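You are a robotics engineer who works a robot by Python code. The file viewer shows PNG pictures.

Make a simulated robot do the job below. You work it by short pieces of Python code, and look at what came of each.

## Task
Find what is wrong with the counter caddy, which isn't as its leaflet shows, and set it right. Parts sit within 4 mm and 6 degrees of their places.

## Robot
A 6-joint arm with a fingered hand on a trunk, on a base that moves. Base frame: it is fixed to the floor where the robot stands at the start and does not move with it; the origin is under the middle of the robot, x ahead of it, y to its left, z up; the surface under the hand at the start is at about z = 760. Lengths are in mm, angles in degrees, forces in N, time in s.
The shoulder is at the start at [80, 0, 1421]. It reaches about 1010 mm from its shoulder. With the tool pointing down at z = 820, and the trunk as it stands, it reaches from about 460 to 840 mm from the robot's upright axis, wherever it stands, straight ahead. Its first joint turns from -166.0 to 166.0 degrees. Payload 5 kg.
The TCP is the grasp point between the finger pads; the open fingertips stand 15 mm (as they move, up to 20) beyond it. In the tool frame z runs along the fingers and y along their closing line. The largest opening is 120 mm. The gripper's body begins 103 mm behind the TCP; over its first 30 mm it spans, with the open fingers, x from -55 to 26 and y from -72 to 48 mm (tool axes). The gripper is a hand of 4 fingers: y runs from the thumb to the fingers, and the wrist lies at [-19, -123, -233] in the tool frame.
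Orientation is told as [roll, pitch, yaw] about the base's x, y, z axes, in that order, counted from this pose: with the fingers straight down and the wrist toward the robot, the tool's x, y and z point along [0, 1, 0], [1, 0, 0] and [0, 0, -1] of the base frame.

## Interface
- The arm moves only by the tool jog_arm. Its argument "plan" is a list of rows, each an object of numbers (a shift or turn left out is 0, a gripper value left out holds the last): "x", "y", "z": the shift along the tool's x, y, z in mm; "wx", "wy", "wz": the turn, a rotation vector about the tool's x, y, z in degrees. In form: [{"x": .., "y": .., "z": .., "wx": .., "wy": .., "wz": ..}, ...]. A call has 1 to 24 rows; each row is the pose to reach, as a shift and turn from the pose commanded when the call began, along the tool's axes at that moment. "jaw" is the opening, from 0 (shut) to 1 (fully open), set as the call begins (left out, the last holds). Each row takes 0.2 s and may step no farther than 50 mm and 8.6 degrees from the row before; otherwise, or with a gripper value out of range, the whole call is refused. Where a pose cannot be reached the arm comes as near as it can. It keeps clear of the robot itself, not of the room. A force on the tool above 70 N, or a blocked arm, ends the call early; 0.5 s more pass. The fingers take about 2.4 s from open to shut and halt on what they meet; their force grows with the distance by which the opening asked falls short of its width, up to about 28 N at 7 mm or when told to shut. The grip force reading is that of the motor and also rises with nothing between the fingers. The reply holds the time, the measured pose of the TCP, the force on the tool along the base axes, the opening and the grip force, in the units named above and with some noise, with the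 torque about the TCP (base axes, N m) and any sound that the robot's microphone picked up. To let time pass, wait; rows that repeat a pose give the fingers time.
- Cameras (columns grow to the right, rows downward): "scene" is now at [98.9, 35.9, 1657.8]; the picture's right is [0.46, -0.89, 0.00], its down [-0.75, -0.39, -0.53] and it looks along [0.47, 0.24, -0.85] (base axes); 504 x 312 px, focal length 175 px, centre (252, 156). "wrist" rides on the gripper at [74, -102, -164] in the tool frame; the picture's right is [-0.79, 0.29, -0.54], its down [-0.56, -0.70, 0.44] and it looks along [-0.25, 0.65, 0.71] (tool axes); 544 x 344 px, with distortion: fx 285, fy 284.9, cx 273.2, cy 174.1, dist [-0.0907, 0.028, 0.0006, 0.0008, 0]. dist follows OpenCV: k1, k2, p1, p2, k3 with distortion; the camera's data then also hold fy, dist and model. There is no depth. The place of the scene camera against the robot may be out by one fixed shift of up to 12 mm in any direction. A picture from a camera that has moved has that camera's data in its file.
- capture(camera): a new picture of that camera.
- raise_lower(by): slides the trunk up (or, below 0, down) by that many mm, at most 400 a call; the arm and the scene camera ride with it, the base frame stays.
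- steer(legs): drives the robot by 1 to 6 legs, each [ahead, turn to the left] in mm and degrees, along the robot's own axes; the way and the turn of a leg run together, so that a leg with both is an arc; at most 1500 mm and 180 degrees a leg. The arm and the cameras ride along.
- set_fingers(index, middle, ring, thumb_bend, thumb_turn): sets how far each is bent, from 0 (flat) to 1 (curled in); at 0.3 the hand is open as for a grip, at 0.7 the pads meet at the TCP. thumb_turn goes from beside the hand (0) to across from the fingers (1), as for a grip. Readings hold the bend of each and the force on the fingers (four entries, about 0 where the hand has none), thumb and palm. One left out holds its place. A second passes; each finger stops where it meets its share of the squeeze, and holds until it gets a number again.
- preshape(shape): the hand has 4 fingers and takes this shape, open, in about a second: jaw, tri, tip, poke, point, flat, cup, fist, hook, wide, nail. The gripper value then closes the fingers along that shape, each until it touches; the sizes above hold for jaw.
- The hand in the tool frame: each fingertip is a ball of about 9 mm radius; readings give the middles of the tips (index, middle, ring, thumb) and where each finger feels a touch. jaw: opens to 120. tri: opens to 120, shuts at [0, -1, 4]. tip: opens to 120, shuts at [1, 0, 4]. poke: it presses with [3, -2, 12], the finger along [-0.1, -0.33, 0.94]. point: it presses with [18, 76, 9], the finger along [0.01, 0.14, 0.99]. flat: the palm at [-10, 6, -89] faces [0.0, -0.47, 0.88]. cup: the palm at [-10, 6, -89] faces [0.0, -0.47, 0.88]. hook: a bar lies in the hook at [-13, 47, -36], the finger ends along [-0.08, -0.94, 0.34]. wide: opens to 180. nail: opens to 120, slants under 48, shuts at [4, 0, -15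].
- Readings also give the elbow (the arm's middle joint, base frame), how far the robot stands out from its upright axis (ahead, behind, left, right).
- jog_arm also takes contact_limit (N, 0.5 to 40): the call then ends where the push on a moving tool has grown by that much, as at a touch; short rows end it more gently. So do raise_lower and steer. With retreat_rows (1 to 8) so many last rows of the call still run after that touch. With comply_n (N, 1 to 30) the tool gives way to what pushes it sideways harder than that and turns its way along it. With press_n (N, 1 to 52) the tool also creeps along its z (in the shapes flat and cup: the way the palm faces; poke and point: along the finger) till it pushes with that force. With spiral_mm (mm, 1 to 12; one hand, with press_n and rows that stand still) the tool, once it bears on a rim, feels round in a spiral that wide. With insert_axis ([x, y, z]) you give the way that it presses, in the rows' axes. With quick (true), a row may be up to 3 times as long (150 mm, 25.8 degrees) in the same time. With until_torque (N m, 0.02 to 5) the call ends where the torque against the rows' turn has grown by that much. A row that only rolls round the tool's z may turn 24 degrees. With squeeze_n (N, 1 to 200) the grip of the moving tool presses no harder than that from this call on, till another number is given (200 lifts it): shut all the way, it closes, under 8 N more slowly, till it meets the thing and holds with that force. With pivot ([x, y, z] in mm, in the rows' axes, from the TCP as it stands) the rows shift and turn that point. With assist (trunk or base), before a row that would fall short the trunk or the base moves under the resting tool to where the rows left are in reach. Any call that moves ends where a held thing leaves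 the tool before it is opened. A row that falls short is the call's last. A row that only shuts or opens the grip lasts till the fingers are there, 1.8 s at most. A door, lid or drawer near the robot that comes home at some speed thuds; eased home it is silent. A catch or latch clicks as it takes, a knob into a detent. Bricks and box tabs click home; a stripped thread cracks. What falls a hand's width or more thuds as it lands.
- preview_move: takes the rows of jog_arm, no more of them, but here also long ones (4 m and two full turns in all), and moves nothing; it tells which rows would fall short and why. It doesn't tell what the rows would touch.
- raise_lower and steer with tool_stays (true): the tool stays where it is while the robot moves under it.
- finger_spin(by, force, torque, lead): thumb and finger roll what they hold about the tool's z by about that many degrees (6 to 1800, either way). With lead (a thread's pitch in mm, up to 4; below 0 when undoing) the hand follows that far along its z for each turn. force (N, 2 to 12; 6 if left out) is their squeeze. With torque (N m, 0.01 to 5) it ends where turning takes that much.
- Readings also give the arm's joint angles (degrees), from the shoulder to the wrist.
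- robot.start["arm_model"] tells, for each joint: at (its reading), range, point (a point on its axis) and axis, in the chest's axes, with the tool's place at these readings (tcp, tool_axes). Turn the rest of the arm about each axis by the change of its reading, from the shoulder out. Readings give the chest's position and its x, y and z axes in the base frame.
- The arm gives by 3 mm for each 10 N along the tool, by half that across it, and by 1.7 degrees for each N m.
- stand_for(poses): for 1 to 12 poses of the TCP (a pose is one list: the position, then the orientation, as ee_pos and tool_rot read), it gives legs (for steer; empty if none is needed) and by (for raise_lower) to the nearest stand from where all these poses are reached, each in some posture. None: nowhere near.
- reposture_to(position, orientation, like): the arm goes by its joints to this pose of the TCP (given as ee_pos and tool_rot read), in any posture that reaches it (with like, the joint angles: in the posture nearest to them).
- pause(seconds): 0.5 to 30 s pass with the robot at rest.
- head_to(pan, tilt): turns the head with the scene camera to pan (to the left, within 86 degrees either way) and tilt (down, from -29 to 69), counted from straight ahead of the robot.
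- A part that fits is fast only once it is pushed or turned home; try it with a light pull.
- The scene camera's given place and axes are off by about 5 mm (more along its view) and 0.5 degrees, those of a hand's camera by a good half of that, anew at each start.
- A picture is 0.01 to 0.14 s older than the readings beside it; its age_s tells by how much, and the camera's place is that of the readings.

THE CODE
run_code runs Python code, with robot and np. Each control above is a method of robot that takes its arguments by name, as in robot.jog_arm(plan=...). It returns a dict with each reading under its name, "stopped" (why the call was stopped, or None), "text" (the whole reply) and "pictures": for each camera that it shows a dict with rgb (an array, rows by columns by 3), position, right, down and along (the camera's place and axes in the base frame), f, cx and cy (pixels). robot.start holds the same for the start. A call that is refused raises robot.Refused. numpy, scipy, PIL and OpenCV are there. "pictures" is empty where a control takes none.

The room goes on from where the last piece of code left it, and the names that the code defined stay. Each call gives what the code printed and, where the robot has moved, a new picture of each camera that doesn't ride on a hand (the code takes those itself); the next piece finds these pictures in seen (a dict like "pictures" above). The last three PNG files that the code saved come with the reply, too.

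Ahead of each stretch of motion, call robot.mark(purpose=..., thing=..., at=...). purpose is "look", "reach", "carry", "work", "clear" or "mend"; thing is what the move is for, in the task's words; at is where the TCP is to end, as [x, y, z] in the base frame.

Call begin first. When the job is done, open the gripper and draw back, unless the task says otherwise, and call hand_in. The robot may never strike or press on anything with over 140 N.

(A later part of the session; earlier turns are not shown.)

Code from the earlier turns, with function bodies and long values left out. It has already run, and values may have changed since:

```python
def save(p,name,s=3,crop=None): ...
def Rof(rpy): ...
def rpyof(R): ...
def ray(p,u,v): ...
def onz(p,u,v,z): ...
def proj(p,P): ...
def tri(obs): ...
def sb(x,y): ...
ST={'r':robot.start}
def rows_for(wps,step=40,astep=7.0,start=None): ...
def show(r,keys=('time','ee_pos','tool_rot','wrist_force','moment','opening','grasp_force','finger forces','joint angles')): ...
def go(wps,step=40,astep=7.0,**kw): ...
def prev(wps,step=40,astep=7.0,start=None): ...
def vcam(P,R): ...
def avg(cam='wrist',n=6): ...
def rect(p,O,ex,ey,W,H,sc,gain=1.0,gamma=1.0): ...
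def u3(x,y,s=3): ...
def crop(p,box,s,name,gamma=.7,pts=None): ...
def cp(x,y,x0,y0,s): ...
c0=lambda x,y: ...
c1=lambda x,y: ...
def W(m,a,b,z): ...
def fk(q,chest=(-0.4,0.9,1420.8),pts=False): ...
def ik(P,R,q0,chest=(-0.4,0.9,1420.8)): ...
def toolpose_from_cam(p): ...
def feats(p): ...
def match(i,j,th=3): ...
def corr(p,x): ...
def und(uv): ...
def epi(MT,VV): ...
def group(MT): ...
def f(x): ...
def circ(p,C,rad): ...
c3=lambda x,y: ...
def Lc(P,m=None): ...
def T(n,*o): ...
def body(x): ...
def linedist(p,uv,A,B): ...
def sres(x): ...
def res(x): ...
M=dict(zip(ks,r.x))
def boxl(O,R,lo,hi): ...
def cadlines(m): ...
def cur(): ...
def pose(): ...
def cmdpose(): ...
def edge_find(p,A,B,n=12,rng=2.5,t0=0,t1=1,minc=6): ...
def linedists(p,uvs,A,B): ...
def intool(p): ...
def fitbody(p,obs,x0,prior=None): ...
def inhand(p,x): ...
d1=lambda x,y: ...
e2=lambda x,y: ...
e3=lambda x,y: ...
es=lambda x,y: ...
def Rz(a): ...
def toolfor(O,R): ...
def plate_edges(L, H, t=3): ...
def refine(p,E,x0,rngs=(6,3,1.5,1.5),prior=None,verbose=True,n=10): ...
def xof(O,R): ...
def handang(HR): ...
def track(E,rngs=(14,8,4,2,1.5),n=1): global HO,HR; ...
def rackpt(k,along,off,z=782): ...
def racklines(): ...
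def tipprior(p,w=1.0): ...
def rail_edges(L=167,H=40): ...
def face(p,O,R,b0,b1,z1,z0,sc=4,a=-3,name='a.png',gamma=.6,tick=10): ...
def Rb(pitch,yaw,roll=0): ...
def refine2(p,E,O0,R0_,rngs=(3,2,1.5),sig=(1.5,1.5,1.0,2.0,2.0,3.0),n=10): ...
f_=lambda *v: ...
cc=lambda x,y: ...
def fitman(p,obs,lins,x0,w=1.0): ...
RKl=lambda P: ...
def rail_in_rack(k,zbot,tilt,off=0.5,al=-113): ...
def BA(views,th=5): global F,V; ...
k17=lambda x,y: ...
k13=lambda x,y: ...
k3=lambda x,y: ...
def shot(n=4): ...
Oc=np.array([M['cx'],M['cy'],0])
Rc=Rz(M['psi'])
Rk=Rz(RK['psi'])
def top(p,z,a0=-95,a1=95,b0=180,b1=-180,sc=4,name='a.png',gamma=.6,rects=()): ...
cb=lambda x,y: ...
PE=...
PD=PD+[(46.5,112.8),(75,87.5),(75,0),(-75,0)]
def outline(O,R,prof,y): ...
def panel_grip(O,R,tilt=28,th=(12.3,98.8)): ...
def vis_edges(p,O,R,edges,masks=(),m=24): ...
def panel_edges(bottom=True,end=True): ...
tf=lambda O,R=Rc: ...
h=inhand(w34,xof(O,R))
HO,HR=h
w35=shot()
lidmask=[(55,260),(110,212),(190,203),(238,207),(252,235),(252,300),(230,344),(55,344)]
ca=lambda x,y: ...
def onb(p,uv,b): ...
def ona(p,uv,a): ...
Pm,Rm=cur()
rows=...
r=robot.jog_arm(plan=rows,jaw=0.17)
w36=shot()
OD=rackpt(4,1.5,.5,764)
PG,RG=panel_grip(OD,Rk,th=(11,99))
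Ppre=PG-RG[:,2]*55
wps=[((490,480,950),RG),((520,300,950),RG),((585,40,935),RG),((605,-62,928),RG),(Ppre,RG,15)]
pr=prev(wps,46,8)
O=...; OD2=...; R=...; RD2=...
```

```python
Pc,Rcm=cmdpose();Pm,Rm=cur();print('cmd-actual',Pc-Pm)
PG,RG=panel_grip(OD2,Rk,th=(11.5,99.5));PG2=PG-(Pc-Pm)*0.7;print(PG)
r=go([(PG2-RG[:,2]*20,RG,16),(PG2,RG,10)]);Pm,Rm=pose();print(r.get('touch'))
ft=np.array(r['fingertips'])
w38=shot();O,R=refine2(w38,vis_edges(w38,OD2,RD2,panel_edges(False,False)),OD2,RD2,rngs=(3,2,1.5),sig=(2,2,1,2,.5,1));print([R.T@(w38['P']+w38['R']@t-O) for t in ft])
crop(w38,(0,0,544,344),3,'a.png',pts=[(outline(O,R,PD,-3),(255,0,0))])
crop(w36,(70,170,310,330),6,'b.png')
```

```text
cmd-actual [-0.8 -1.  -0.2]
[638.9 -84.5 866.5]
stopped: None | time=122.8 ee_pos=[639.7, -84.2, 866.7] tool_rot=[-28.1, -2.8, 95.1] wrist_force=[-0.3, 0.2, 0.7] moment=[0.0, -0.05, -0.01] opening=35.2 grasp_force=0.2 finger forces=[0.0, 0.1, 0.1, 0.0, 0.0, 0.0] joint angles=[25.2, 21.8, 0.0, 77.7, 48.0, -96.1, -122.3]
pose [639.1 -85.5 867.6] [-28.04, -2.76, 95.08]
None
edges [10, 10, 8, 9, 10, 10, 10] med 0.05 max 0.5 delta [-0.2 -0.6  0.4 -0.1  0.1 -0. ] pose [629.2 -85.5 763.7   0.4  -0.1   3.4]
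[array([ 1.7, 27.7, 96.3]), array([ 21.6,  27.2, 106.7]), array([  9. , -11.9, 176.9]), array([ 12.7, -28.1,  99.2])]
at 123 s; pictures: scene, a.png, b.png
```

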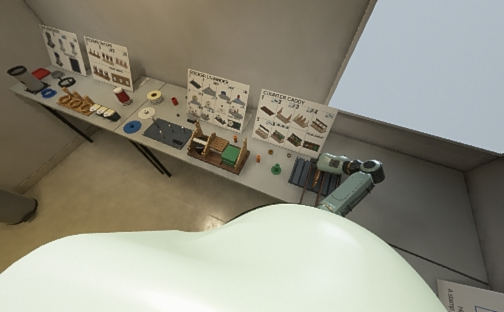

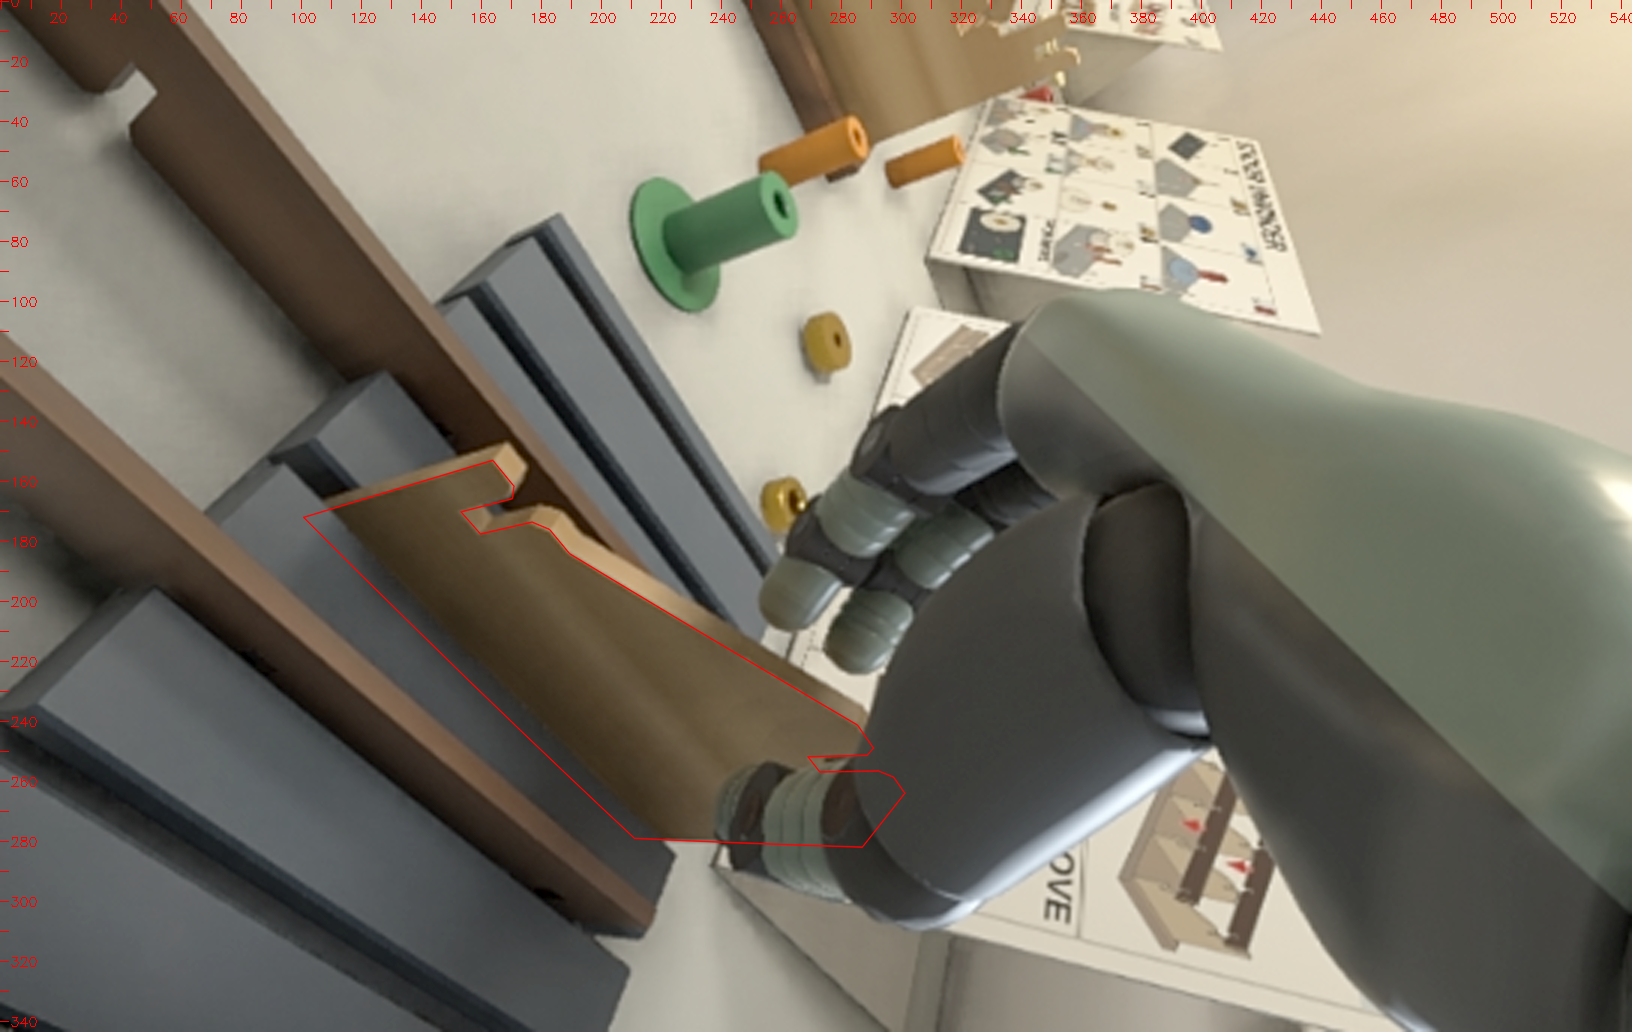

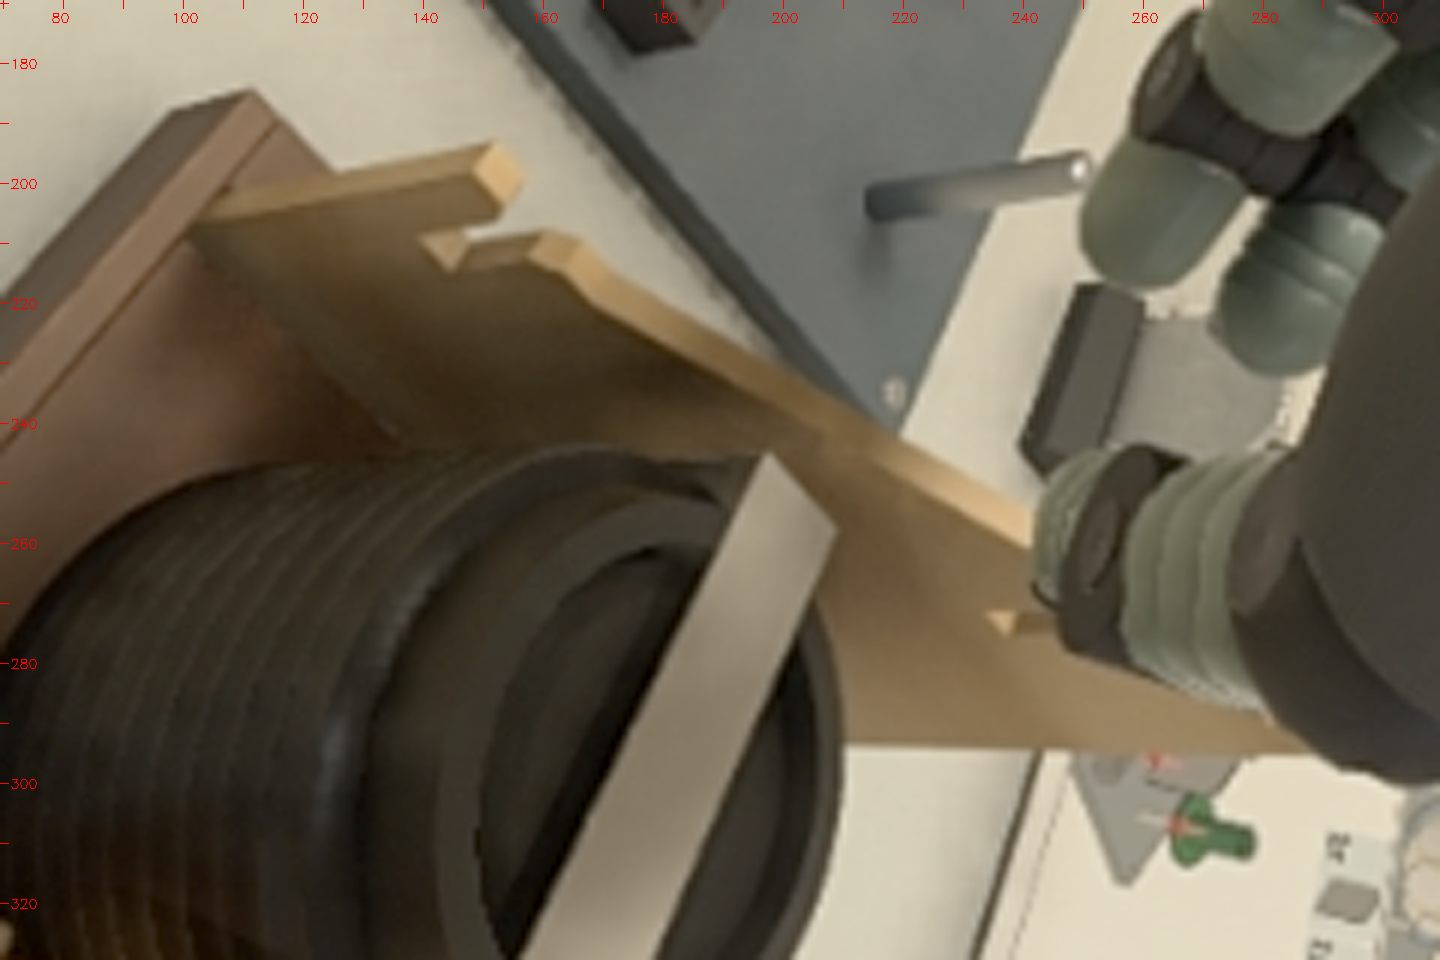

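```python
ca=lambda x,y:cp(x,y,70,170,6)
print('end tab',ona(w36,ca(494,140),-76),ona(w36,ca(472,165),-76),'base FL',Lc(onz(w36,*ca(250,90),783)),'foot',Lc(onz(w36,*ca(228,187),783)),Lc(onz(w36,*ca(187,233),783)))
Pm,Rm=cur()
rows=rows_for([(Pm+Rk@[0,0,-1.3],None)])*6
r=robot.jog_arm(plan=rows,jaw=0.0,squeeze_n=14);ST['r']=r;show(r);print(r['fingertips'])
w39=shot();HO,HR=inhand(w39,xof(O,R))
robot.mark(purpose='carry',thing='divider, to its groove in the caddy',at=[529,423,873])
Pm,Rm=cur()
r=go([(Pm,None),(Pm+[0,0,32],None,6.5)],contact_limit=8);print(r['fingertips']);pose()
w40=shot();O=w40['P']+w40['R']@HO;R=w40['R']@HR
O,R=refine2(w40,vis_edges(w40,O,R,panel_edges(True,False)),O,R,rngs=(7,4,2,1.5),sig=(3,3,3,3,3,4));h=inhand(w40,xof(O,R))
print([R.T@(w40['P']+w40['R']@t-O) for t in np.array(r['fingertips'])])
crop(w40,(40,110,340,344),5,'a.png',pts=[(outline(O,R,PD,-3),(255,0,0)),(outline(O,R,PD,3),(0,255,255))])
```

```text
end tab [-76.  148.2 844.4] [-76.  143.8 843.6] base FL [-82.8 164.7 783. ] foot [-75.4 151.  783. ] [-75.6 141.5 783. ]
stopped: None | time=124.4 ee_pos=[639.5, -84.5, 867.0] tool_rot=[-28.2, -2.7, 95.1] wrist_force=[0.6, 0.4, 0.7] moment=[-0.02, 0.0, 0.03] opening=1.2 grasp_force=13.1 finger forces=[0.8, 0.6, 0.1, 0.1, 1.5, 0.1] joint angles=[25.2, 21.7, 0.0, 77.6, 47.9, -95.9, -122.5]
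[[10.4, 7.1, 5.1], [-11.0, 7.2, 4.5], [-33.2, -8.9, -65.6], [0.6, -15.9, 4.0]]
stopped: None | time=126.2 ee_pos=[639.1, -87.2, 896.9] tool_rot=[-28.2, -2.7, 95.1] wrist_force=[-0.3, 0.1, -0.1] moment=[0.03, 0.0, 0.0] opening=1.1 grasp_force=13.3 finger forces=[6.1, 6.0, 0.0, 0.0, 12.0, 0.1] joint angles=[25.3, 22.3, 0.0, 82.0, 48.4, -99.3, -118.8]
[[10.4, 7.1, 5.1], [-11.0, 7.2, 4.5], [-32.6, -4.2, -77.6], [-0.2, -12.5, 3.3]]
pose [639.4 -85.4 896.7] [-28.11, -2.68, 95.05]
edges [10, 10, 10, 10, 10, 10, 6, 7, 9, 8] med 0.08 max 1.3 delta [-0.6 -3.3 -1.8 -2.   0.6 -0.8] pose [630.1 -89.2 791.8  -1.6   0.5   2.7]
[array([ 1.5,  7.8, 96.1]), array([ 20. ,   7.9, 106.8]), array([  0.3, -10.5, 188.1]), array([ 10.8, -11.9, 101.2])]
at 126 s; pictures: scene, a.png
```

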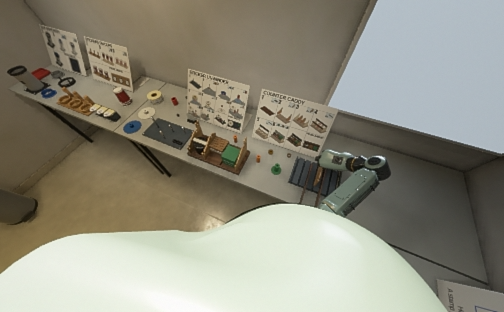

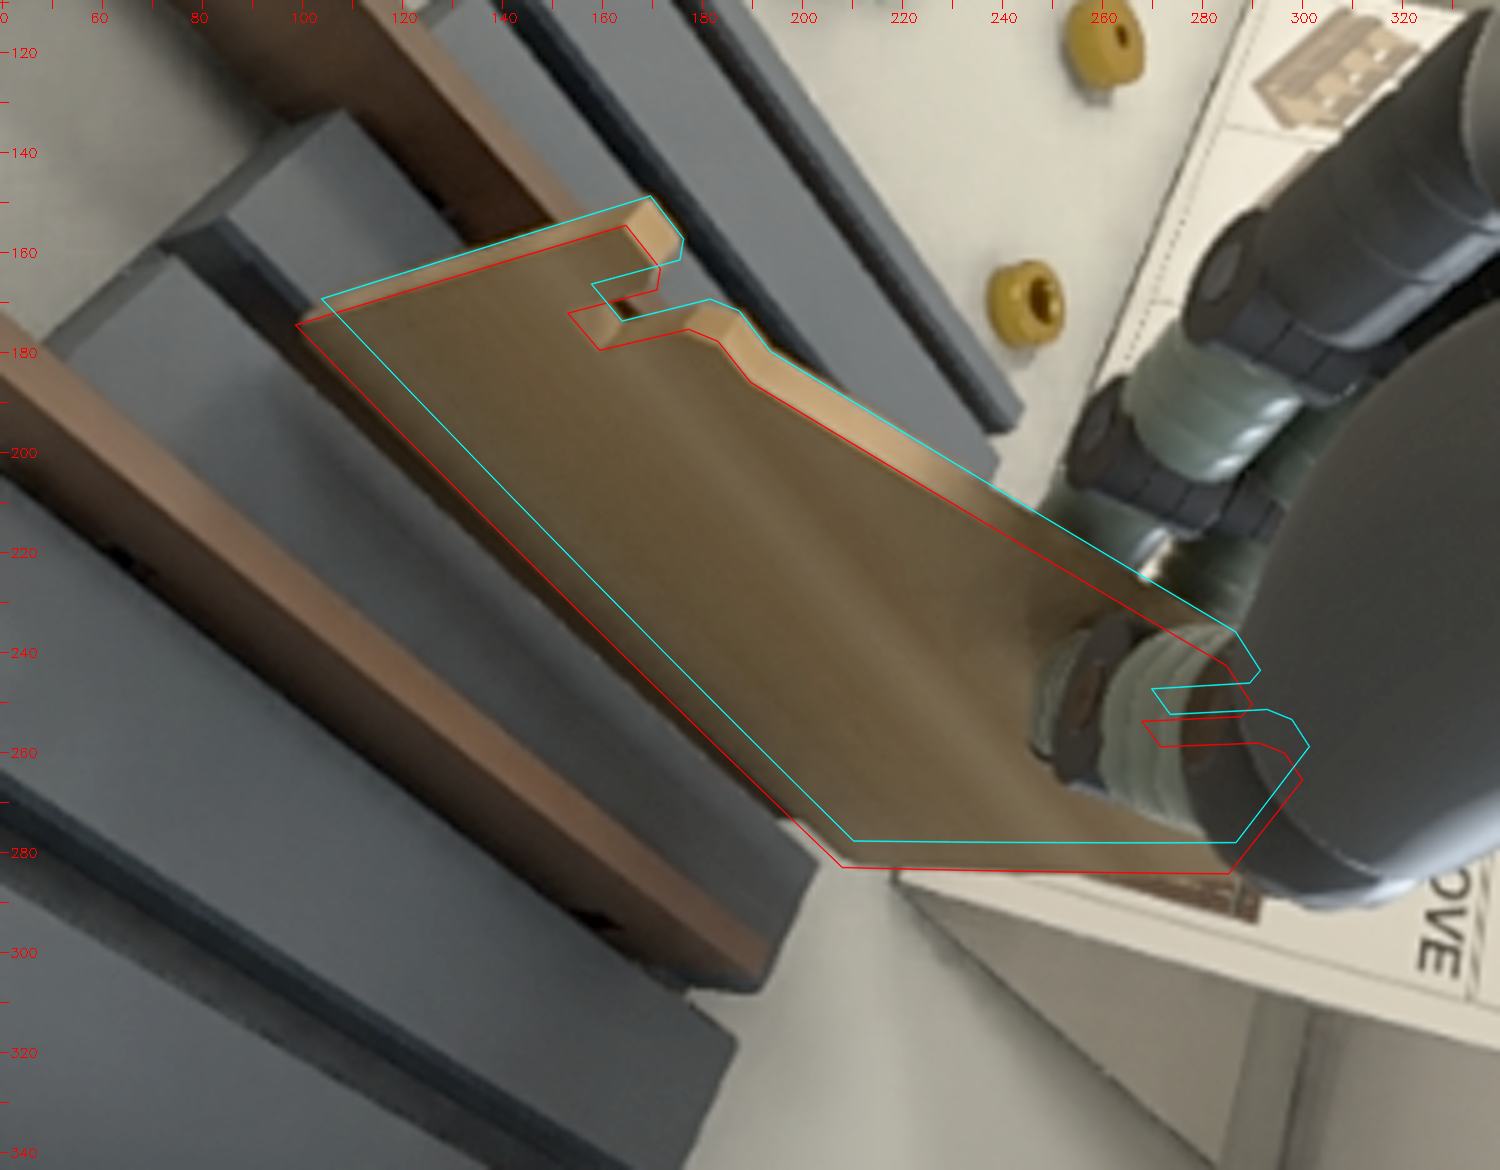

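```python
HO,HR=h
wps=[(*tf((620,-75,845),Rk),28),tf((560,70,890)),tf((505,240,906)),tf(W(M,-48,-130,906)),tf(W(M,-14,-62,893)),(*tf(W(M,-0.5,-53.5,871)),14)]
print(len(rows_for(wps,44,7)))
pr=prev(wps,44,7)
if 'every row is in reach' in pr:
    go(wps,44,7);pose();w41=shot();O=w41['P']+w41['R']@HO;R=w41['R']@HR
    O,R=refine2(w41,vis_edges(w41,O,R,panel_edges(True,False)),O,R,rngs=(5,3,2,1.5),sig=(2,2,2,2,2,3));h=inhand(w41,xof(O,R));print(Lc(O))
    crop(w41,(0,0,544,344),3,'a.png',pts=[(outline(O,R,PD,-3),(255,0,0))]);crop(w41,(0,130,230,344),6,'b.png',gamma=.55)
```

```text
18
every row is in reach
fingertips at the last pose, as now bent (base frame): [[519.0, 429.0, 968.0], [538.0, 430.0, 978.0], [520.0, 410.0, 1061.0], [529.0, 410.0, 973.0]]
stopped: None | time=130.4 ee_pos=[527.1, 421.8, 976.5] tool_rot=[-28.5, -4.4, 96.0] wrist_force=[0.8, 0.5, 0.0] moment=[0.0, 0.02, -0.02] opening=1.1 grasp_force=14.3 finger forces=[5.9, 5.7, 0.1, 0.1, 11.9, 0.0] joint angles=[-36.7, 15.8, 0.0, 105.2, 22.2, -76.7, -64.3]
pose [525.9 421.4 976.7] [-28.35, -4.39, 95.98]
edges [10, 10, 9, 9, 10, 10, 9, 8, 10, 10] med 0.15 max 1.0 delta [ 0.3 -1.5  0.5 -0.7 -0.3 -0.2] pose [517.1 419.2 872.3  -0.6   0.1   3.4]
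[ -2.5 -55.3 872.3]
at 130 s; pictures: scene, a.png, b.png
```

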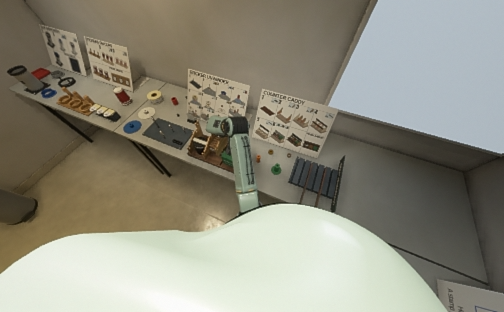

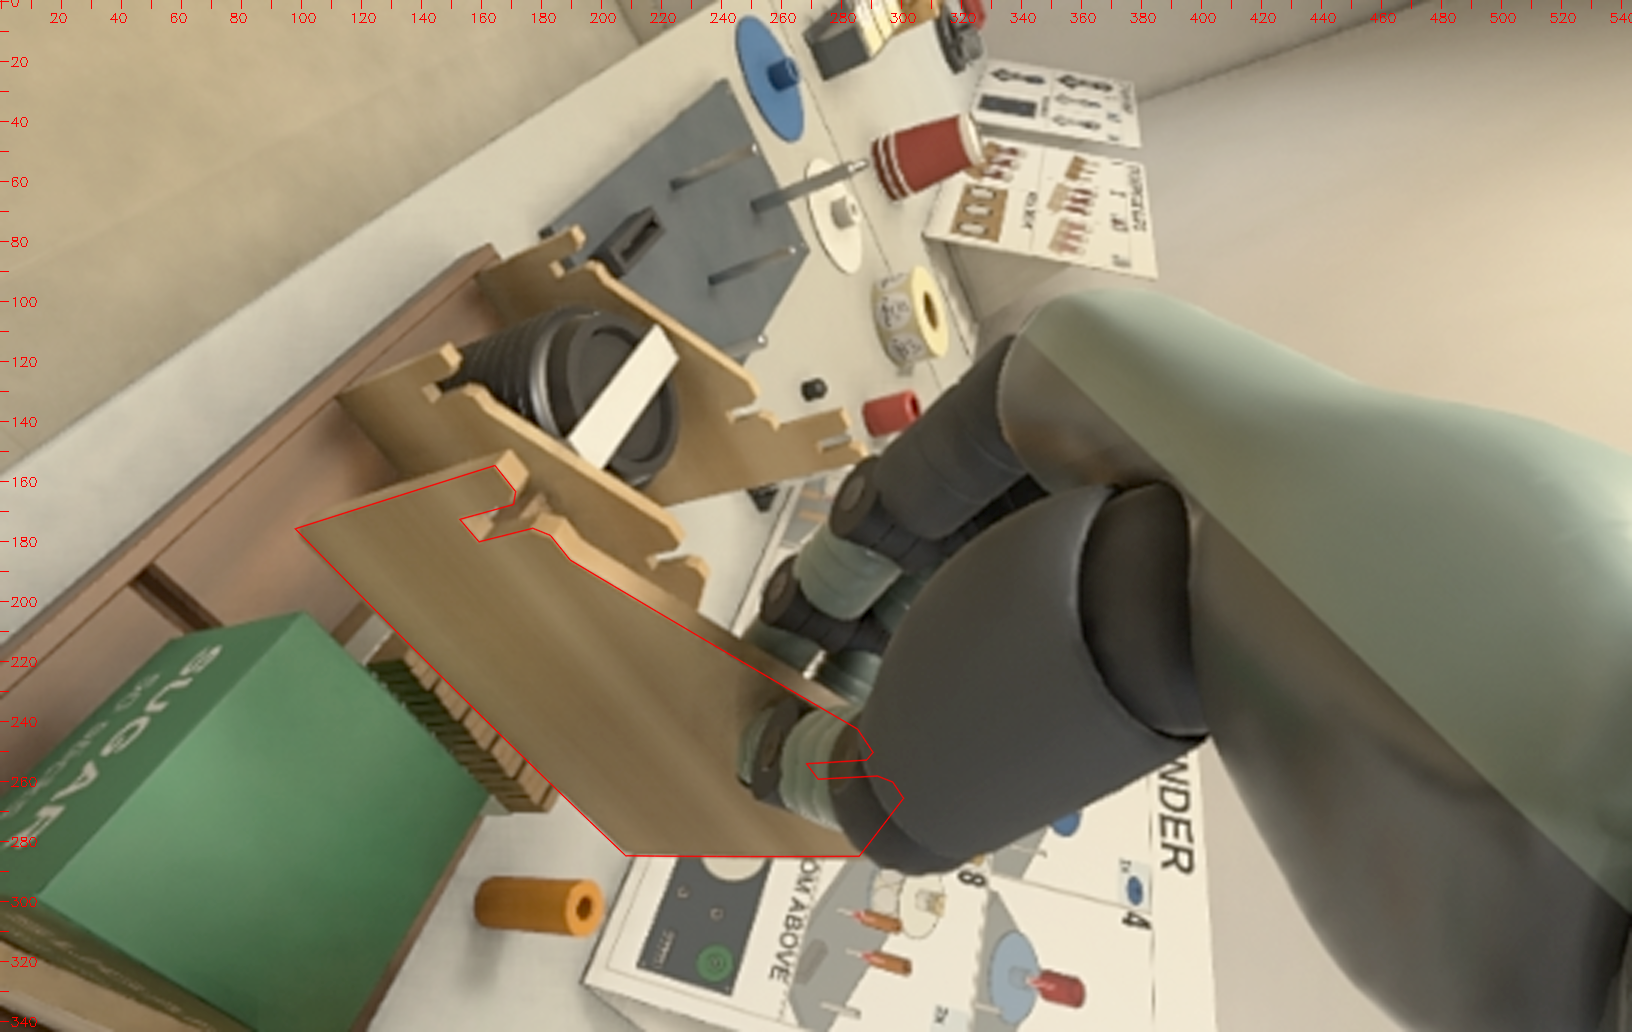

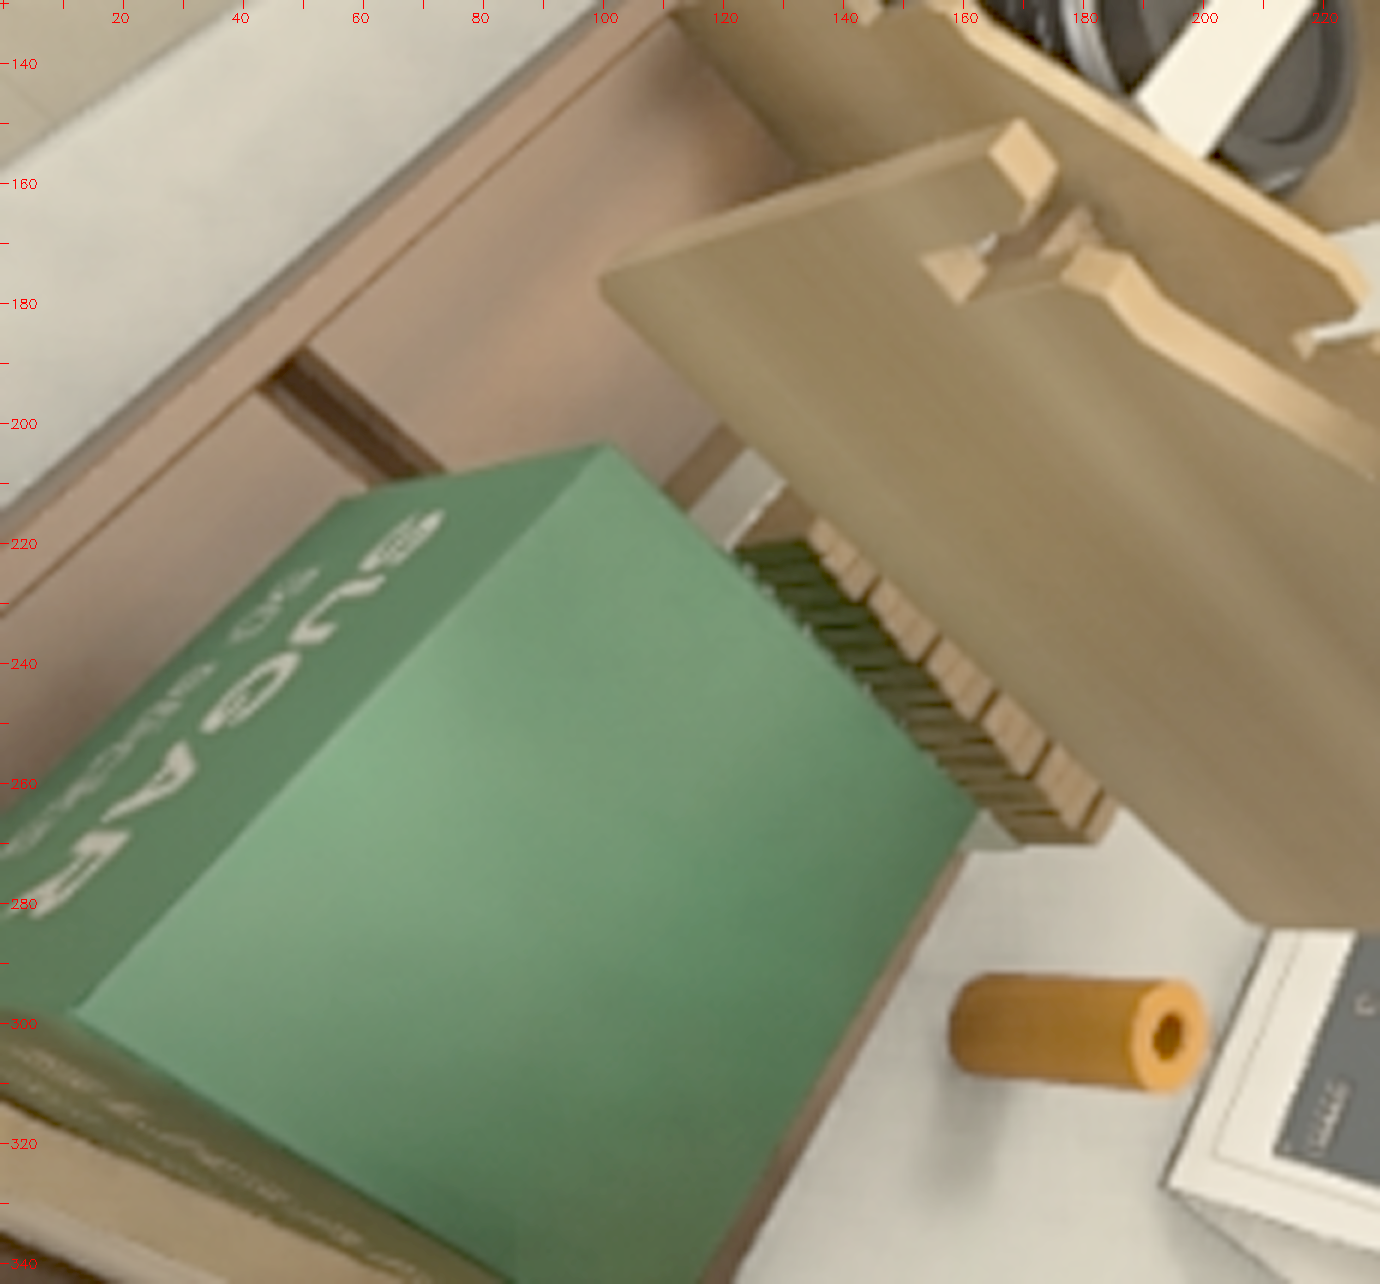

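```python
ca=lambda x,y:cp(x,y,0,130,6)
for n,xy,z in[('gFL',(306,344),783),('gFR',(256,389),783),('gL',(450,468),783),('gR',(368,492),783),('box FL bottom',(342,498),783),('box FL top',(606,442),859),('box BL top',(982,806),859),('box FR top',(72,1016),859),('sl FR',(806,538),845),('sl BR',(1097,842),845)]: print(n,Lc(onz(w41,*ca(*xy),z)))
HO,HR=h
for nm,b,end in(('left end',146,True),('left div',46.3,False)):
    O0=W(M,-0.8,b,770);ed=[((-75,-3,20),(-75,-3,70)),((-75,3,20),(-75,3,70)),((-48.2,3,72),(17,3,112.8)),((-48.2,-3,72),(17,-3,112.8))]+([((75,-3,60),(75,-3,140)),((44.5,-3,116),(44.5,-3,146))] if end else [((46.5,-3,112.8),(75,-3,87.5))])
    Oo,Ro=refine2(w41,vis_edges(w41,O0,Rc,ed),O0,Rc,rngs=(4,2,1.5),sig=(.7,.7,.7,4,.5,.5));print(nm,Lc(Oo),Lc(Oo+Ro@[-62,0,72]),Lc(Oo+Ro@[33,0,112.8]))
    if end: pe=outline(Oo,Ro,PE,-3)
    else: pd=outline(Oo,Ro,PD,-3)
crop(w41,(100,65,300,210),7,'a.png',pts=[(pe,(255,0,0)),(pd,(0,0,255))])
```

```text
gFL [-77.3 -50.  783. ]
gFR [-77.3 -59.8 783. ]
gL [-48.6 -49.6 783. ]
gR [-55.2 -60.6 783. ]
box FL bottom [-57.3 -63.8 783. ]
box FL top [-57.9 -65.1 859. ]
box BL top [ 21.8 -67.  859. ]
box FR top [ -60.  -144.7  859. ]
sl FR [-20.8 -47.9 845. ]
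sl BR [ 56.4 -51.5 845. ]
edges [10, 8, 10, 10, 10, 10] med 0.24 max 1.0 delta [-1.3  0.2 -0.8 -0.  -0.9 -0.3] pose [504.6 620.3 769.2  -0.   -0.9   3.4]
left end [ -2.1 146.2 769.2] [-65.2 146.5 840.3] [ 29.2 146.1 882.5]
edges [10, 10, 9, 10, 8] med 0.2 max 1.3 delta [-0.8  0.2 -1.1  0.1 -0.1 -0.5] pose [511.5 520.8 768.9   0.1  -0.1   3.2]
left div [ -1.6  46.5 768.9] [-63.7  46.9 840.8] [ 31.2  46.  881.7]
at 130 s; pictures: a.png
```

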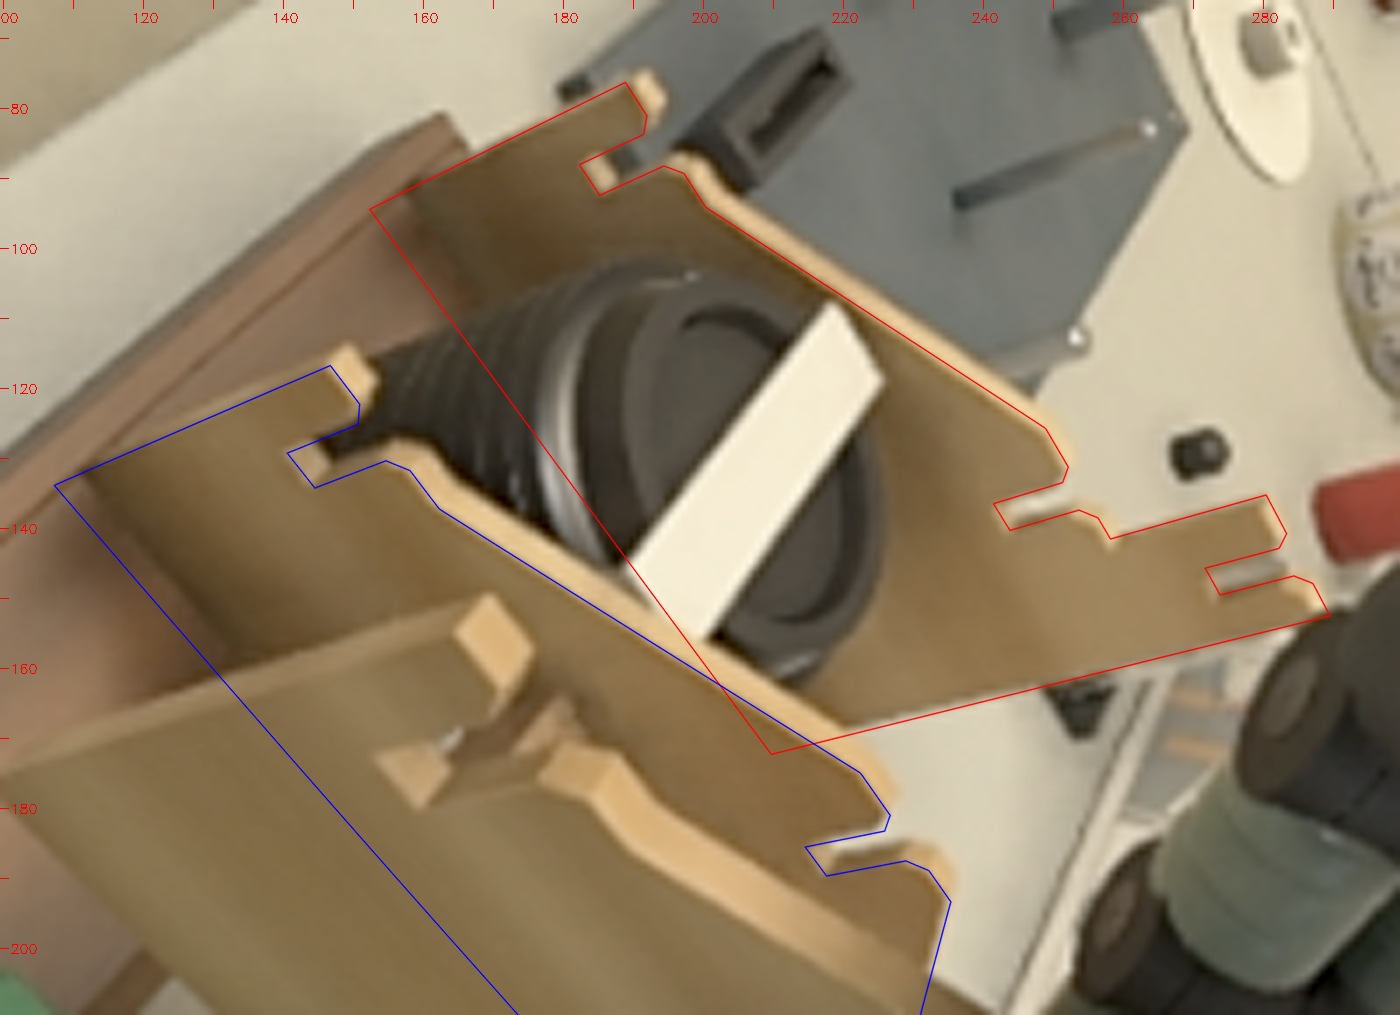

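```python
r=go([(*tf(W(M,-1.9,-57.5,864)),5),(*tf(W(M,-1.9,-57.5,835)),6),(*tf(W(M,-1.9,-56.5,796)),8)],astep=2,contact_limit=3);pose();w42=shot()
O=w42['P']+w42['R']@HO;R=w42['R']@HR
crop(w42,(40,110,380,344),4,'a.png',gamma=.55,pts=[(outline(O,R,PD,-3),(255,0,0))])
crop(w42,(50,130,210,240),9,'b.png',gamma=.55)
```

```text
stopped: None | time=134.0 ee_pos=[526.8, 420.4, 900.0] tool_rot=[-28.7, -5.0, 96.6] wrist_force=[0.2, -0.5, -0.7] moment=[0.0, 0.0, 0.07] opening=1.7 grasp_force=14.4 finger forces=[6.2, 5.6, 0.0, 0.0, 11.8, 0.1] joint angles=[-36.2, 11.9, 0.0, 96.7, 25.0, -65.1, -70.5]
pose [525.9 419.3 899.3] [-28.68, -4.91, 96.52]
at 134 s; pictures: scene, a.png, b.png
```

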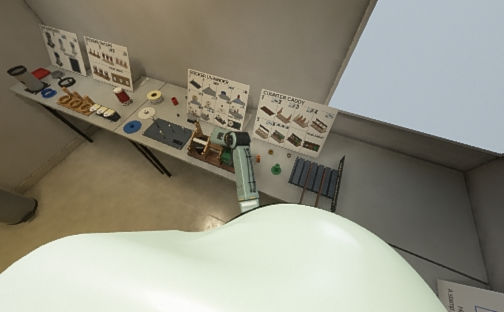

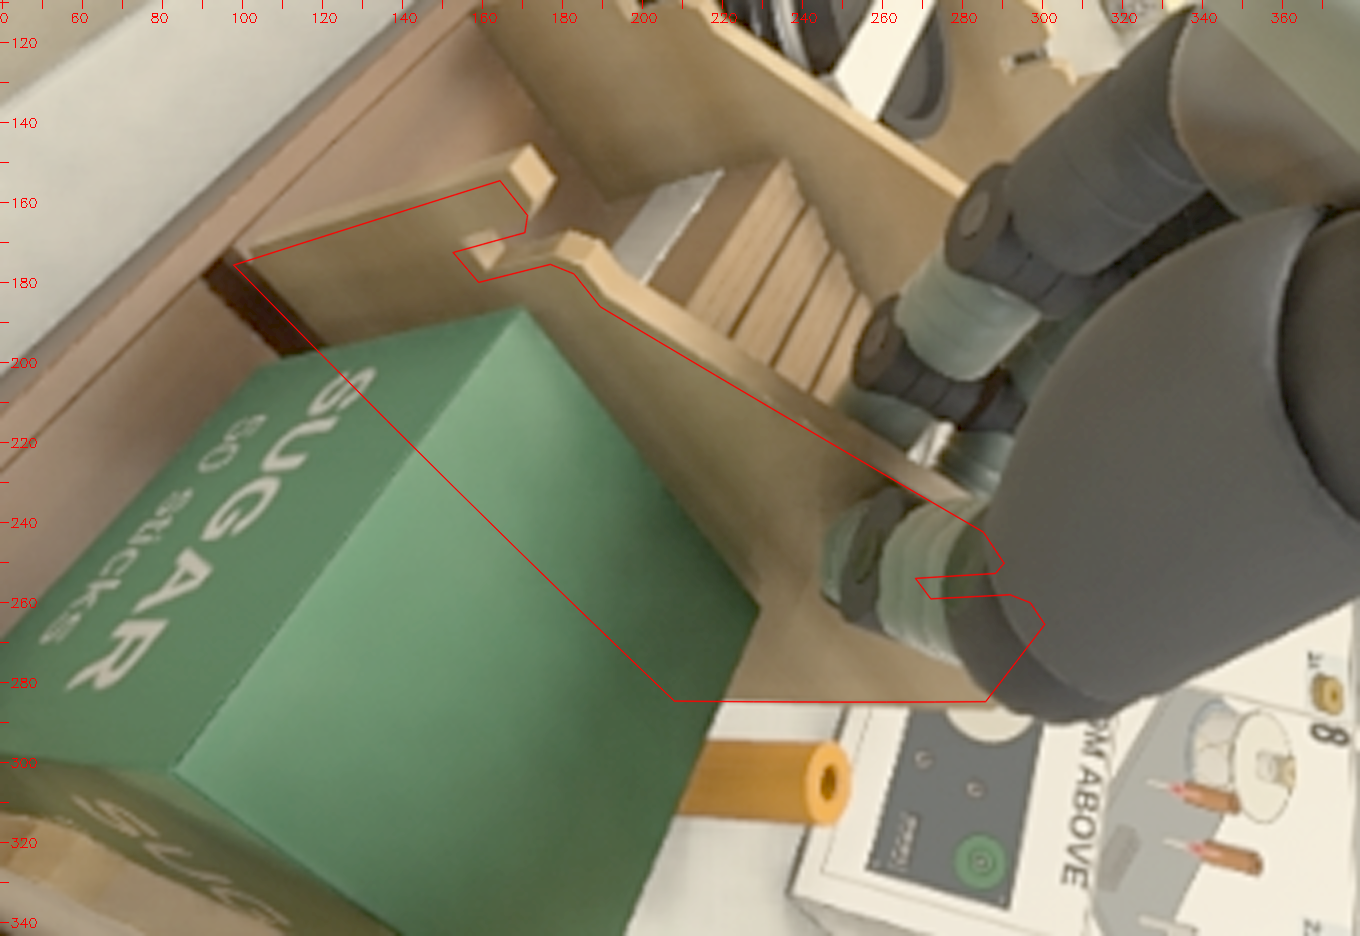

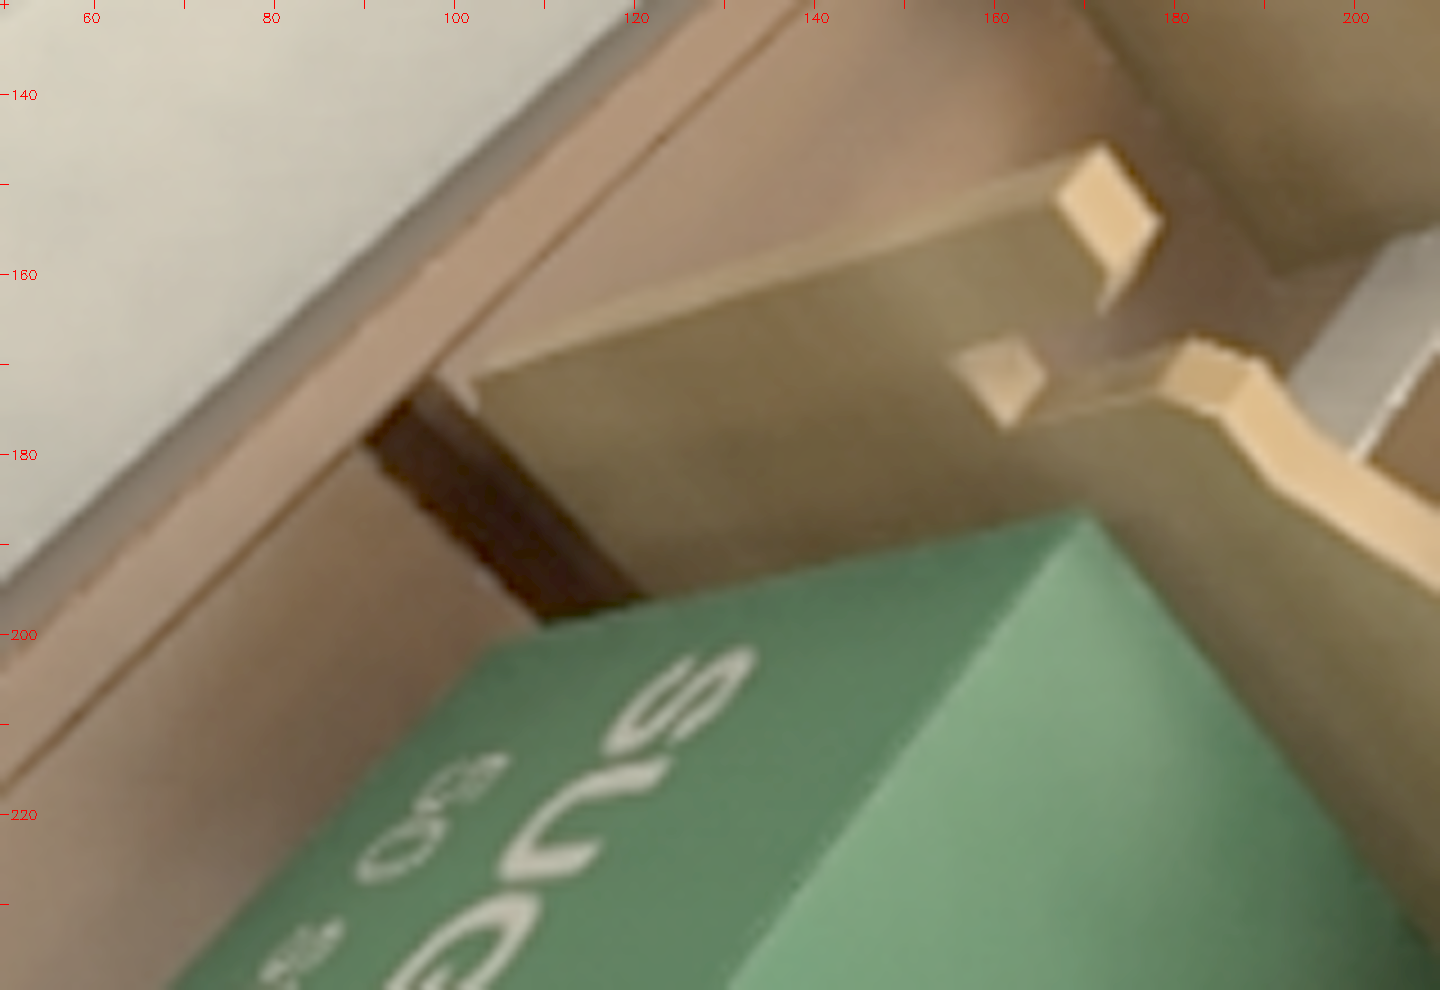

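```python
ca=lambda x,y:cp(x,y,50,130,9)
obs=[(ca(1102,143),(-75,3,72)),(ca(1057,194),(-75,-3,72)),(ca(947,358),(-65.2,-3,52)),(ca(1005,432),(-58.4,-3,52)),(ca(468,382),(-75,-3,2)),(ca(1272,484),(-48.2,-3,72))]
x=fitbody(w42,obs,xof(O,R),prior=lambda O_,R_:np.r_[(O_+R_@[11,0,100]-(O+R@[11,0,100]))/1.0])
boxmask=[(30,270),(100,197),(172,183),(234,260),(200,344),(30,344)]
O,R=refine2(w42,vis_edges(w42,*body(x),panel_edges(True,False),[boxmask]),*body(x),rngs=(2,1.5),sig=(1,1,1,1,1,1));h=inhand(w42,xof(O,R))
print('bottom corners',Lc(O+R@[-75,0,0]),Lc(O+R@[75,0,0]),'grip',[R.T@(w42['P']+w42['R']@t-O) for t in np.array(ST['r']['fingertips'])])
for n,xy in dict(gFL=(433,368),gFR=(354,452),gR=(530,628)).items(): print(' ',n,Lc(onz(w42,*ca(*xy),783)))
crop(w42,(40,110,380,344),4,'a.png',gamma=.55,pts=[(outline(O,R,PD,-3),(255,0,0))])
```

```text
fit [517.1 418.  794.8  -0.3  -0.    1.8] res [ 0.   0.2  0.1 -0.1  0.   0.1 -0.3 -0.4  0.1  0.1  0.1  0.2 -0.2  0.
 -0. ]
edges [10, 7, 9, 9, 10, 10, 10, 10, 10] med 0.16 max 1.0 delta [-1.1  0.3  0.9  0.5  0.6  1.1] pose [516.  418.3 795.8   0.2   0.6   2.9]
bottom corners [-78.6 -55.1 796.6] [ 71.4 -57.1 795. ] grip [array([ 1.8,  8.2, 94.7]), array([ 21.4,   8.6, 105.7]), array([  0.1, -10.8, 186.6]), array([ 10.7, -12. ,  99.7])]
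  gFL [-77.  -50.4 783. ]
  gFR [-76.6 -60.9 783. ]
  gR [-55.3 -60.9 783. ]
at 134 s; pictures: a.png
```

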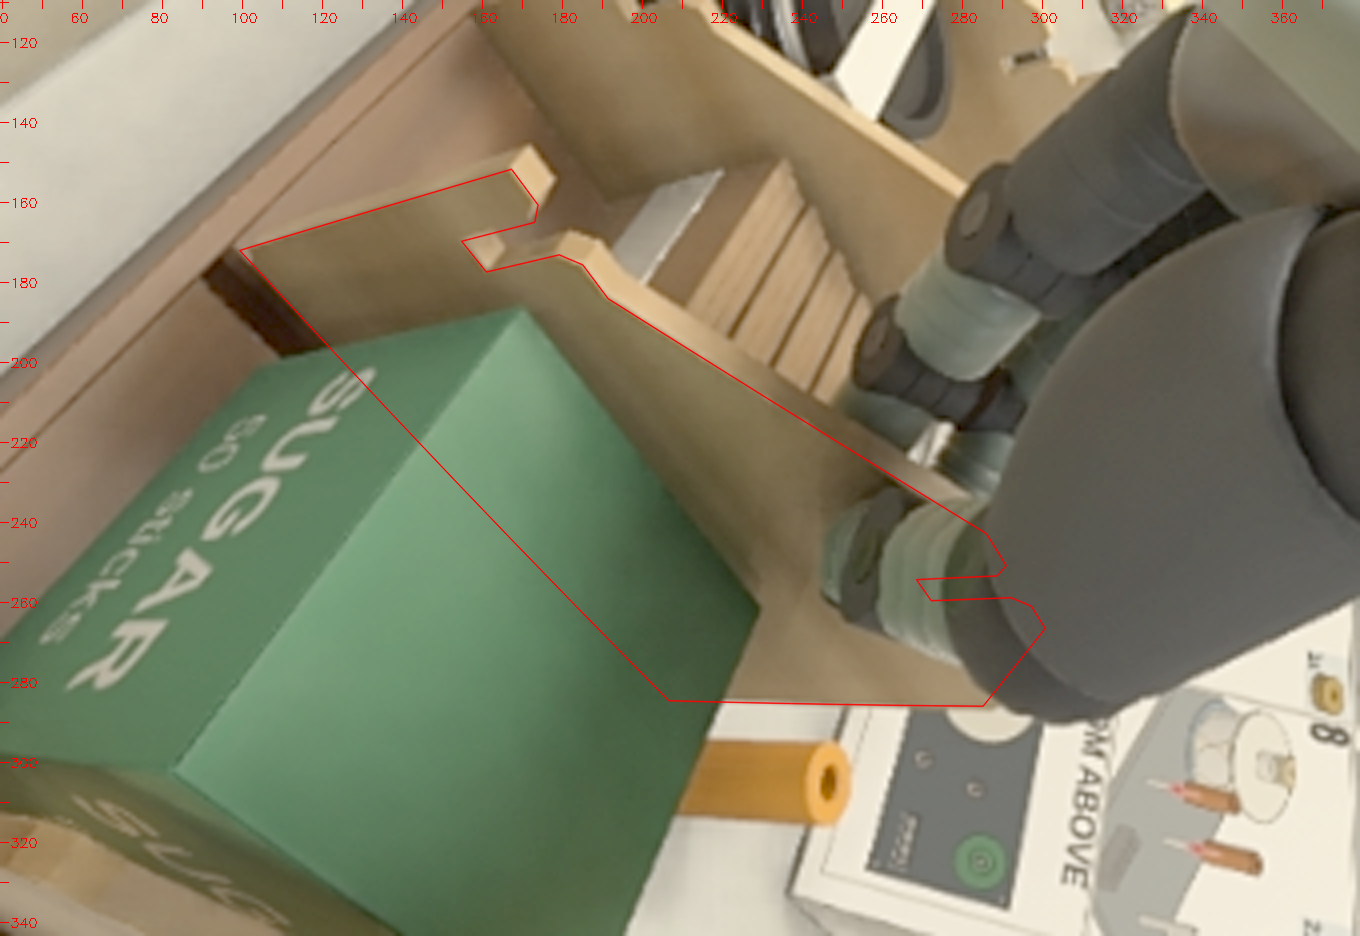

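```python
HO,HR=h
r=go([(*tf(W(M,-1.5,-55.6,789)),3.5),(*tf(W(M,-1.5,-55.6,765)),3)],astep=1,contact_limit=5);pose();w43=shot();print(r.get('touch'))
O=w43['P']+w43['R']@HO;R=w43['R']@HR;print(Lc(O))
boxmask=[(30,300),(118,190),(198,178),(265,260),(230,344),(30,344)]
O,R=refine2(w43,vis_edges(w43,O,R,panel_edges(False,False),[boxmask]),O,R,rngs=(4,2,1.5),sig=(2,2,2,2,2,2))
print('bottom corners',Lc(O+R@[-75,0,0]),Lc(O+R@[75,0,0]),'tab top',Lc(O+R@[-75,0,72]))
crop(w43,(40,60,380,344),4,'a.png',gamma=.55,pts=[(outline(O,R,PD,-3),(255,0,0))])
```

```text
stopped: stopped in row 9: the force on the tool changed by as much as was asked; the commanded pose now lies on the row's line, as far along as the tool got | time=136.3 ee_pos=[528.6, 420.6, 881.1] tool_rot=[-29.4, -4.6, 96.9] wrist_force=[-0.1, -0.1, 0.7] moment=[0.03, -0.01, -0.02] opening=2.3 grasp_force=14.2 finger forces=[6.2, 5.9, 0.0, 0.1, 11.9, 0.0] joint angles=[-36.1, 11.5, 0.0, 93.9, 25.7, -62.2, -72.9]
pose [528.1 418.9 880.8] [-29.36, -4.61, 97.1]
[[11.3, 0.9, 4.1], [-13.1, 0.1, 4.0], None, [-0.3, -5.6, 3.5]]
[ -0.2 -57.2 777.2]
edges [10, 4, 9, 10, 10, 10] med 0.07 max 1.1 delta [ 1.1  1.   0.3  0.8 -0.9  0.5] pose [520.5 418.5 777.4   0.7  -1.    3.9]
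bottom corners [-74.1 -56.5 776.2] [ 75.9 -55.8 778.7] tab top [-75.3 -57.4 848.1]
at 136 s; pictures: scene, a.png
```

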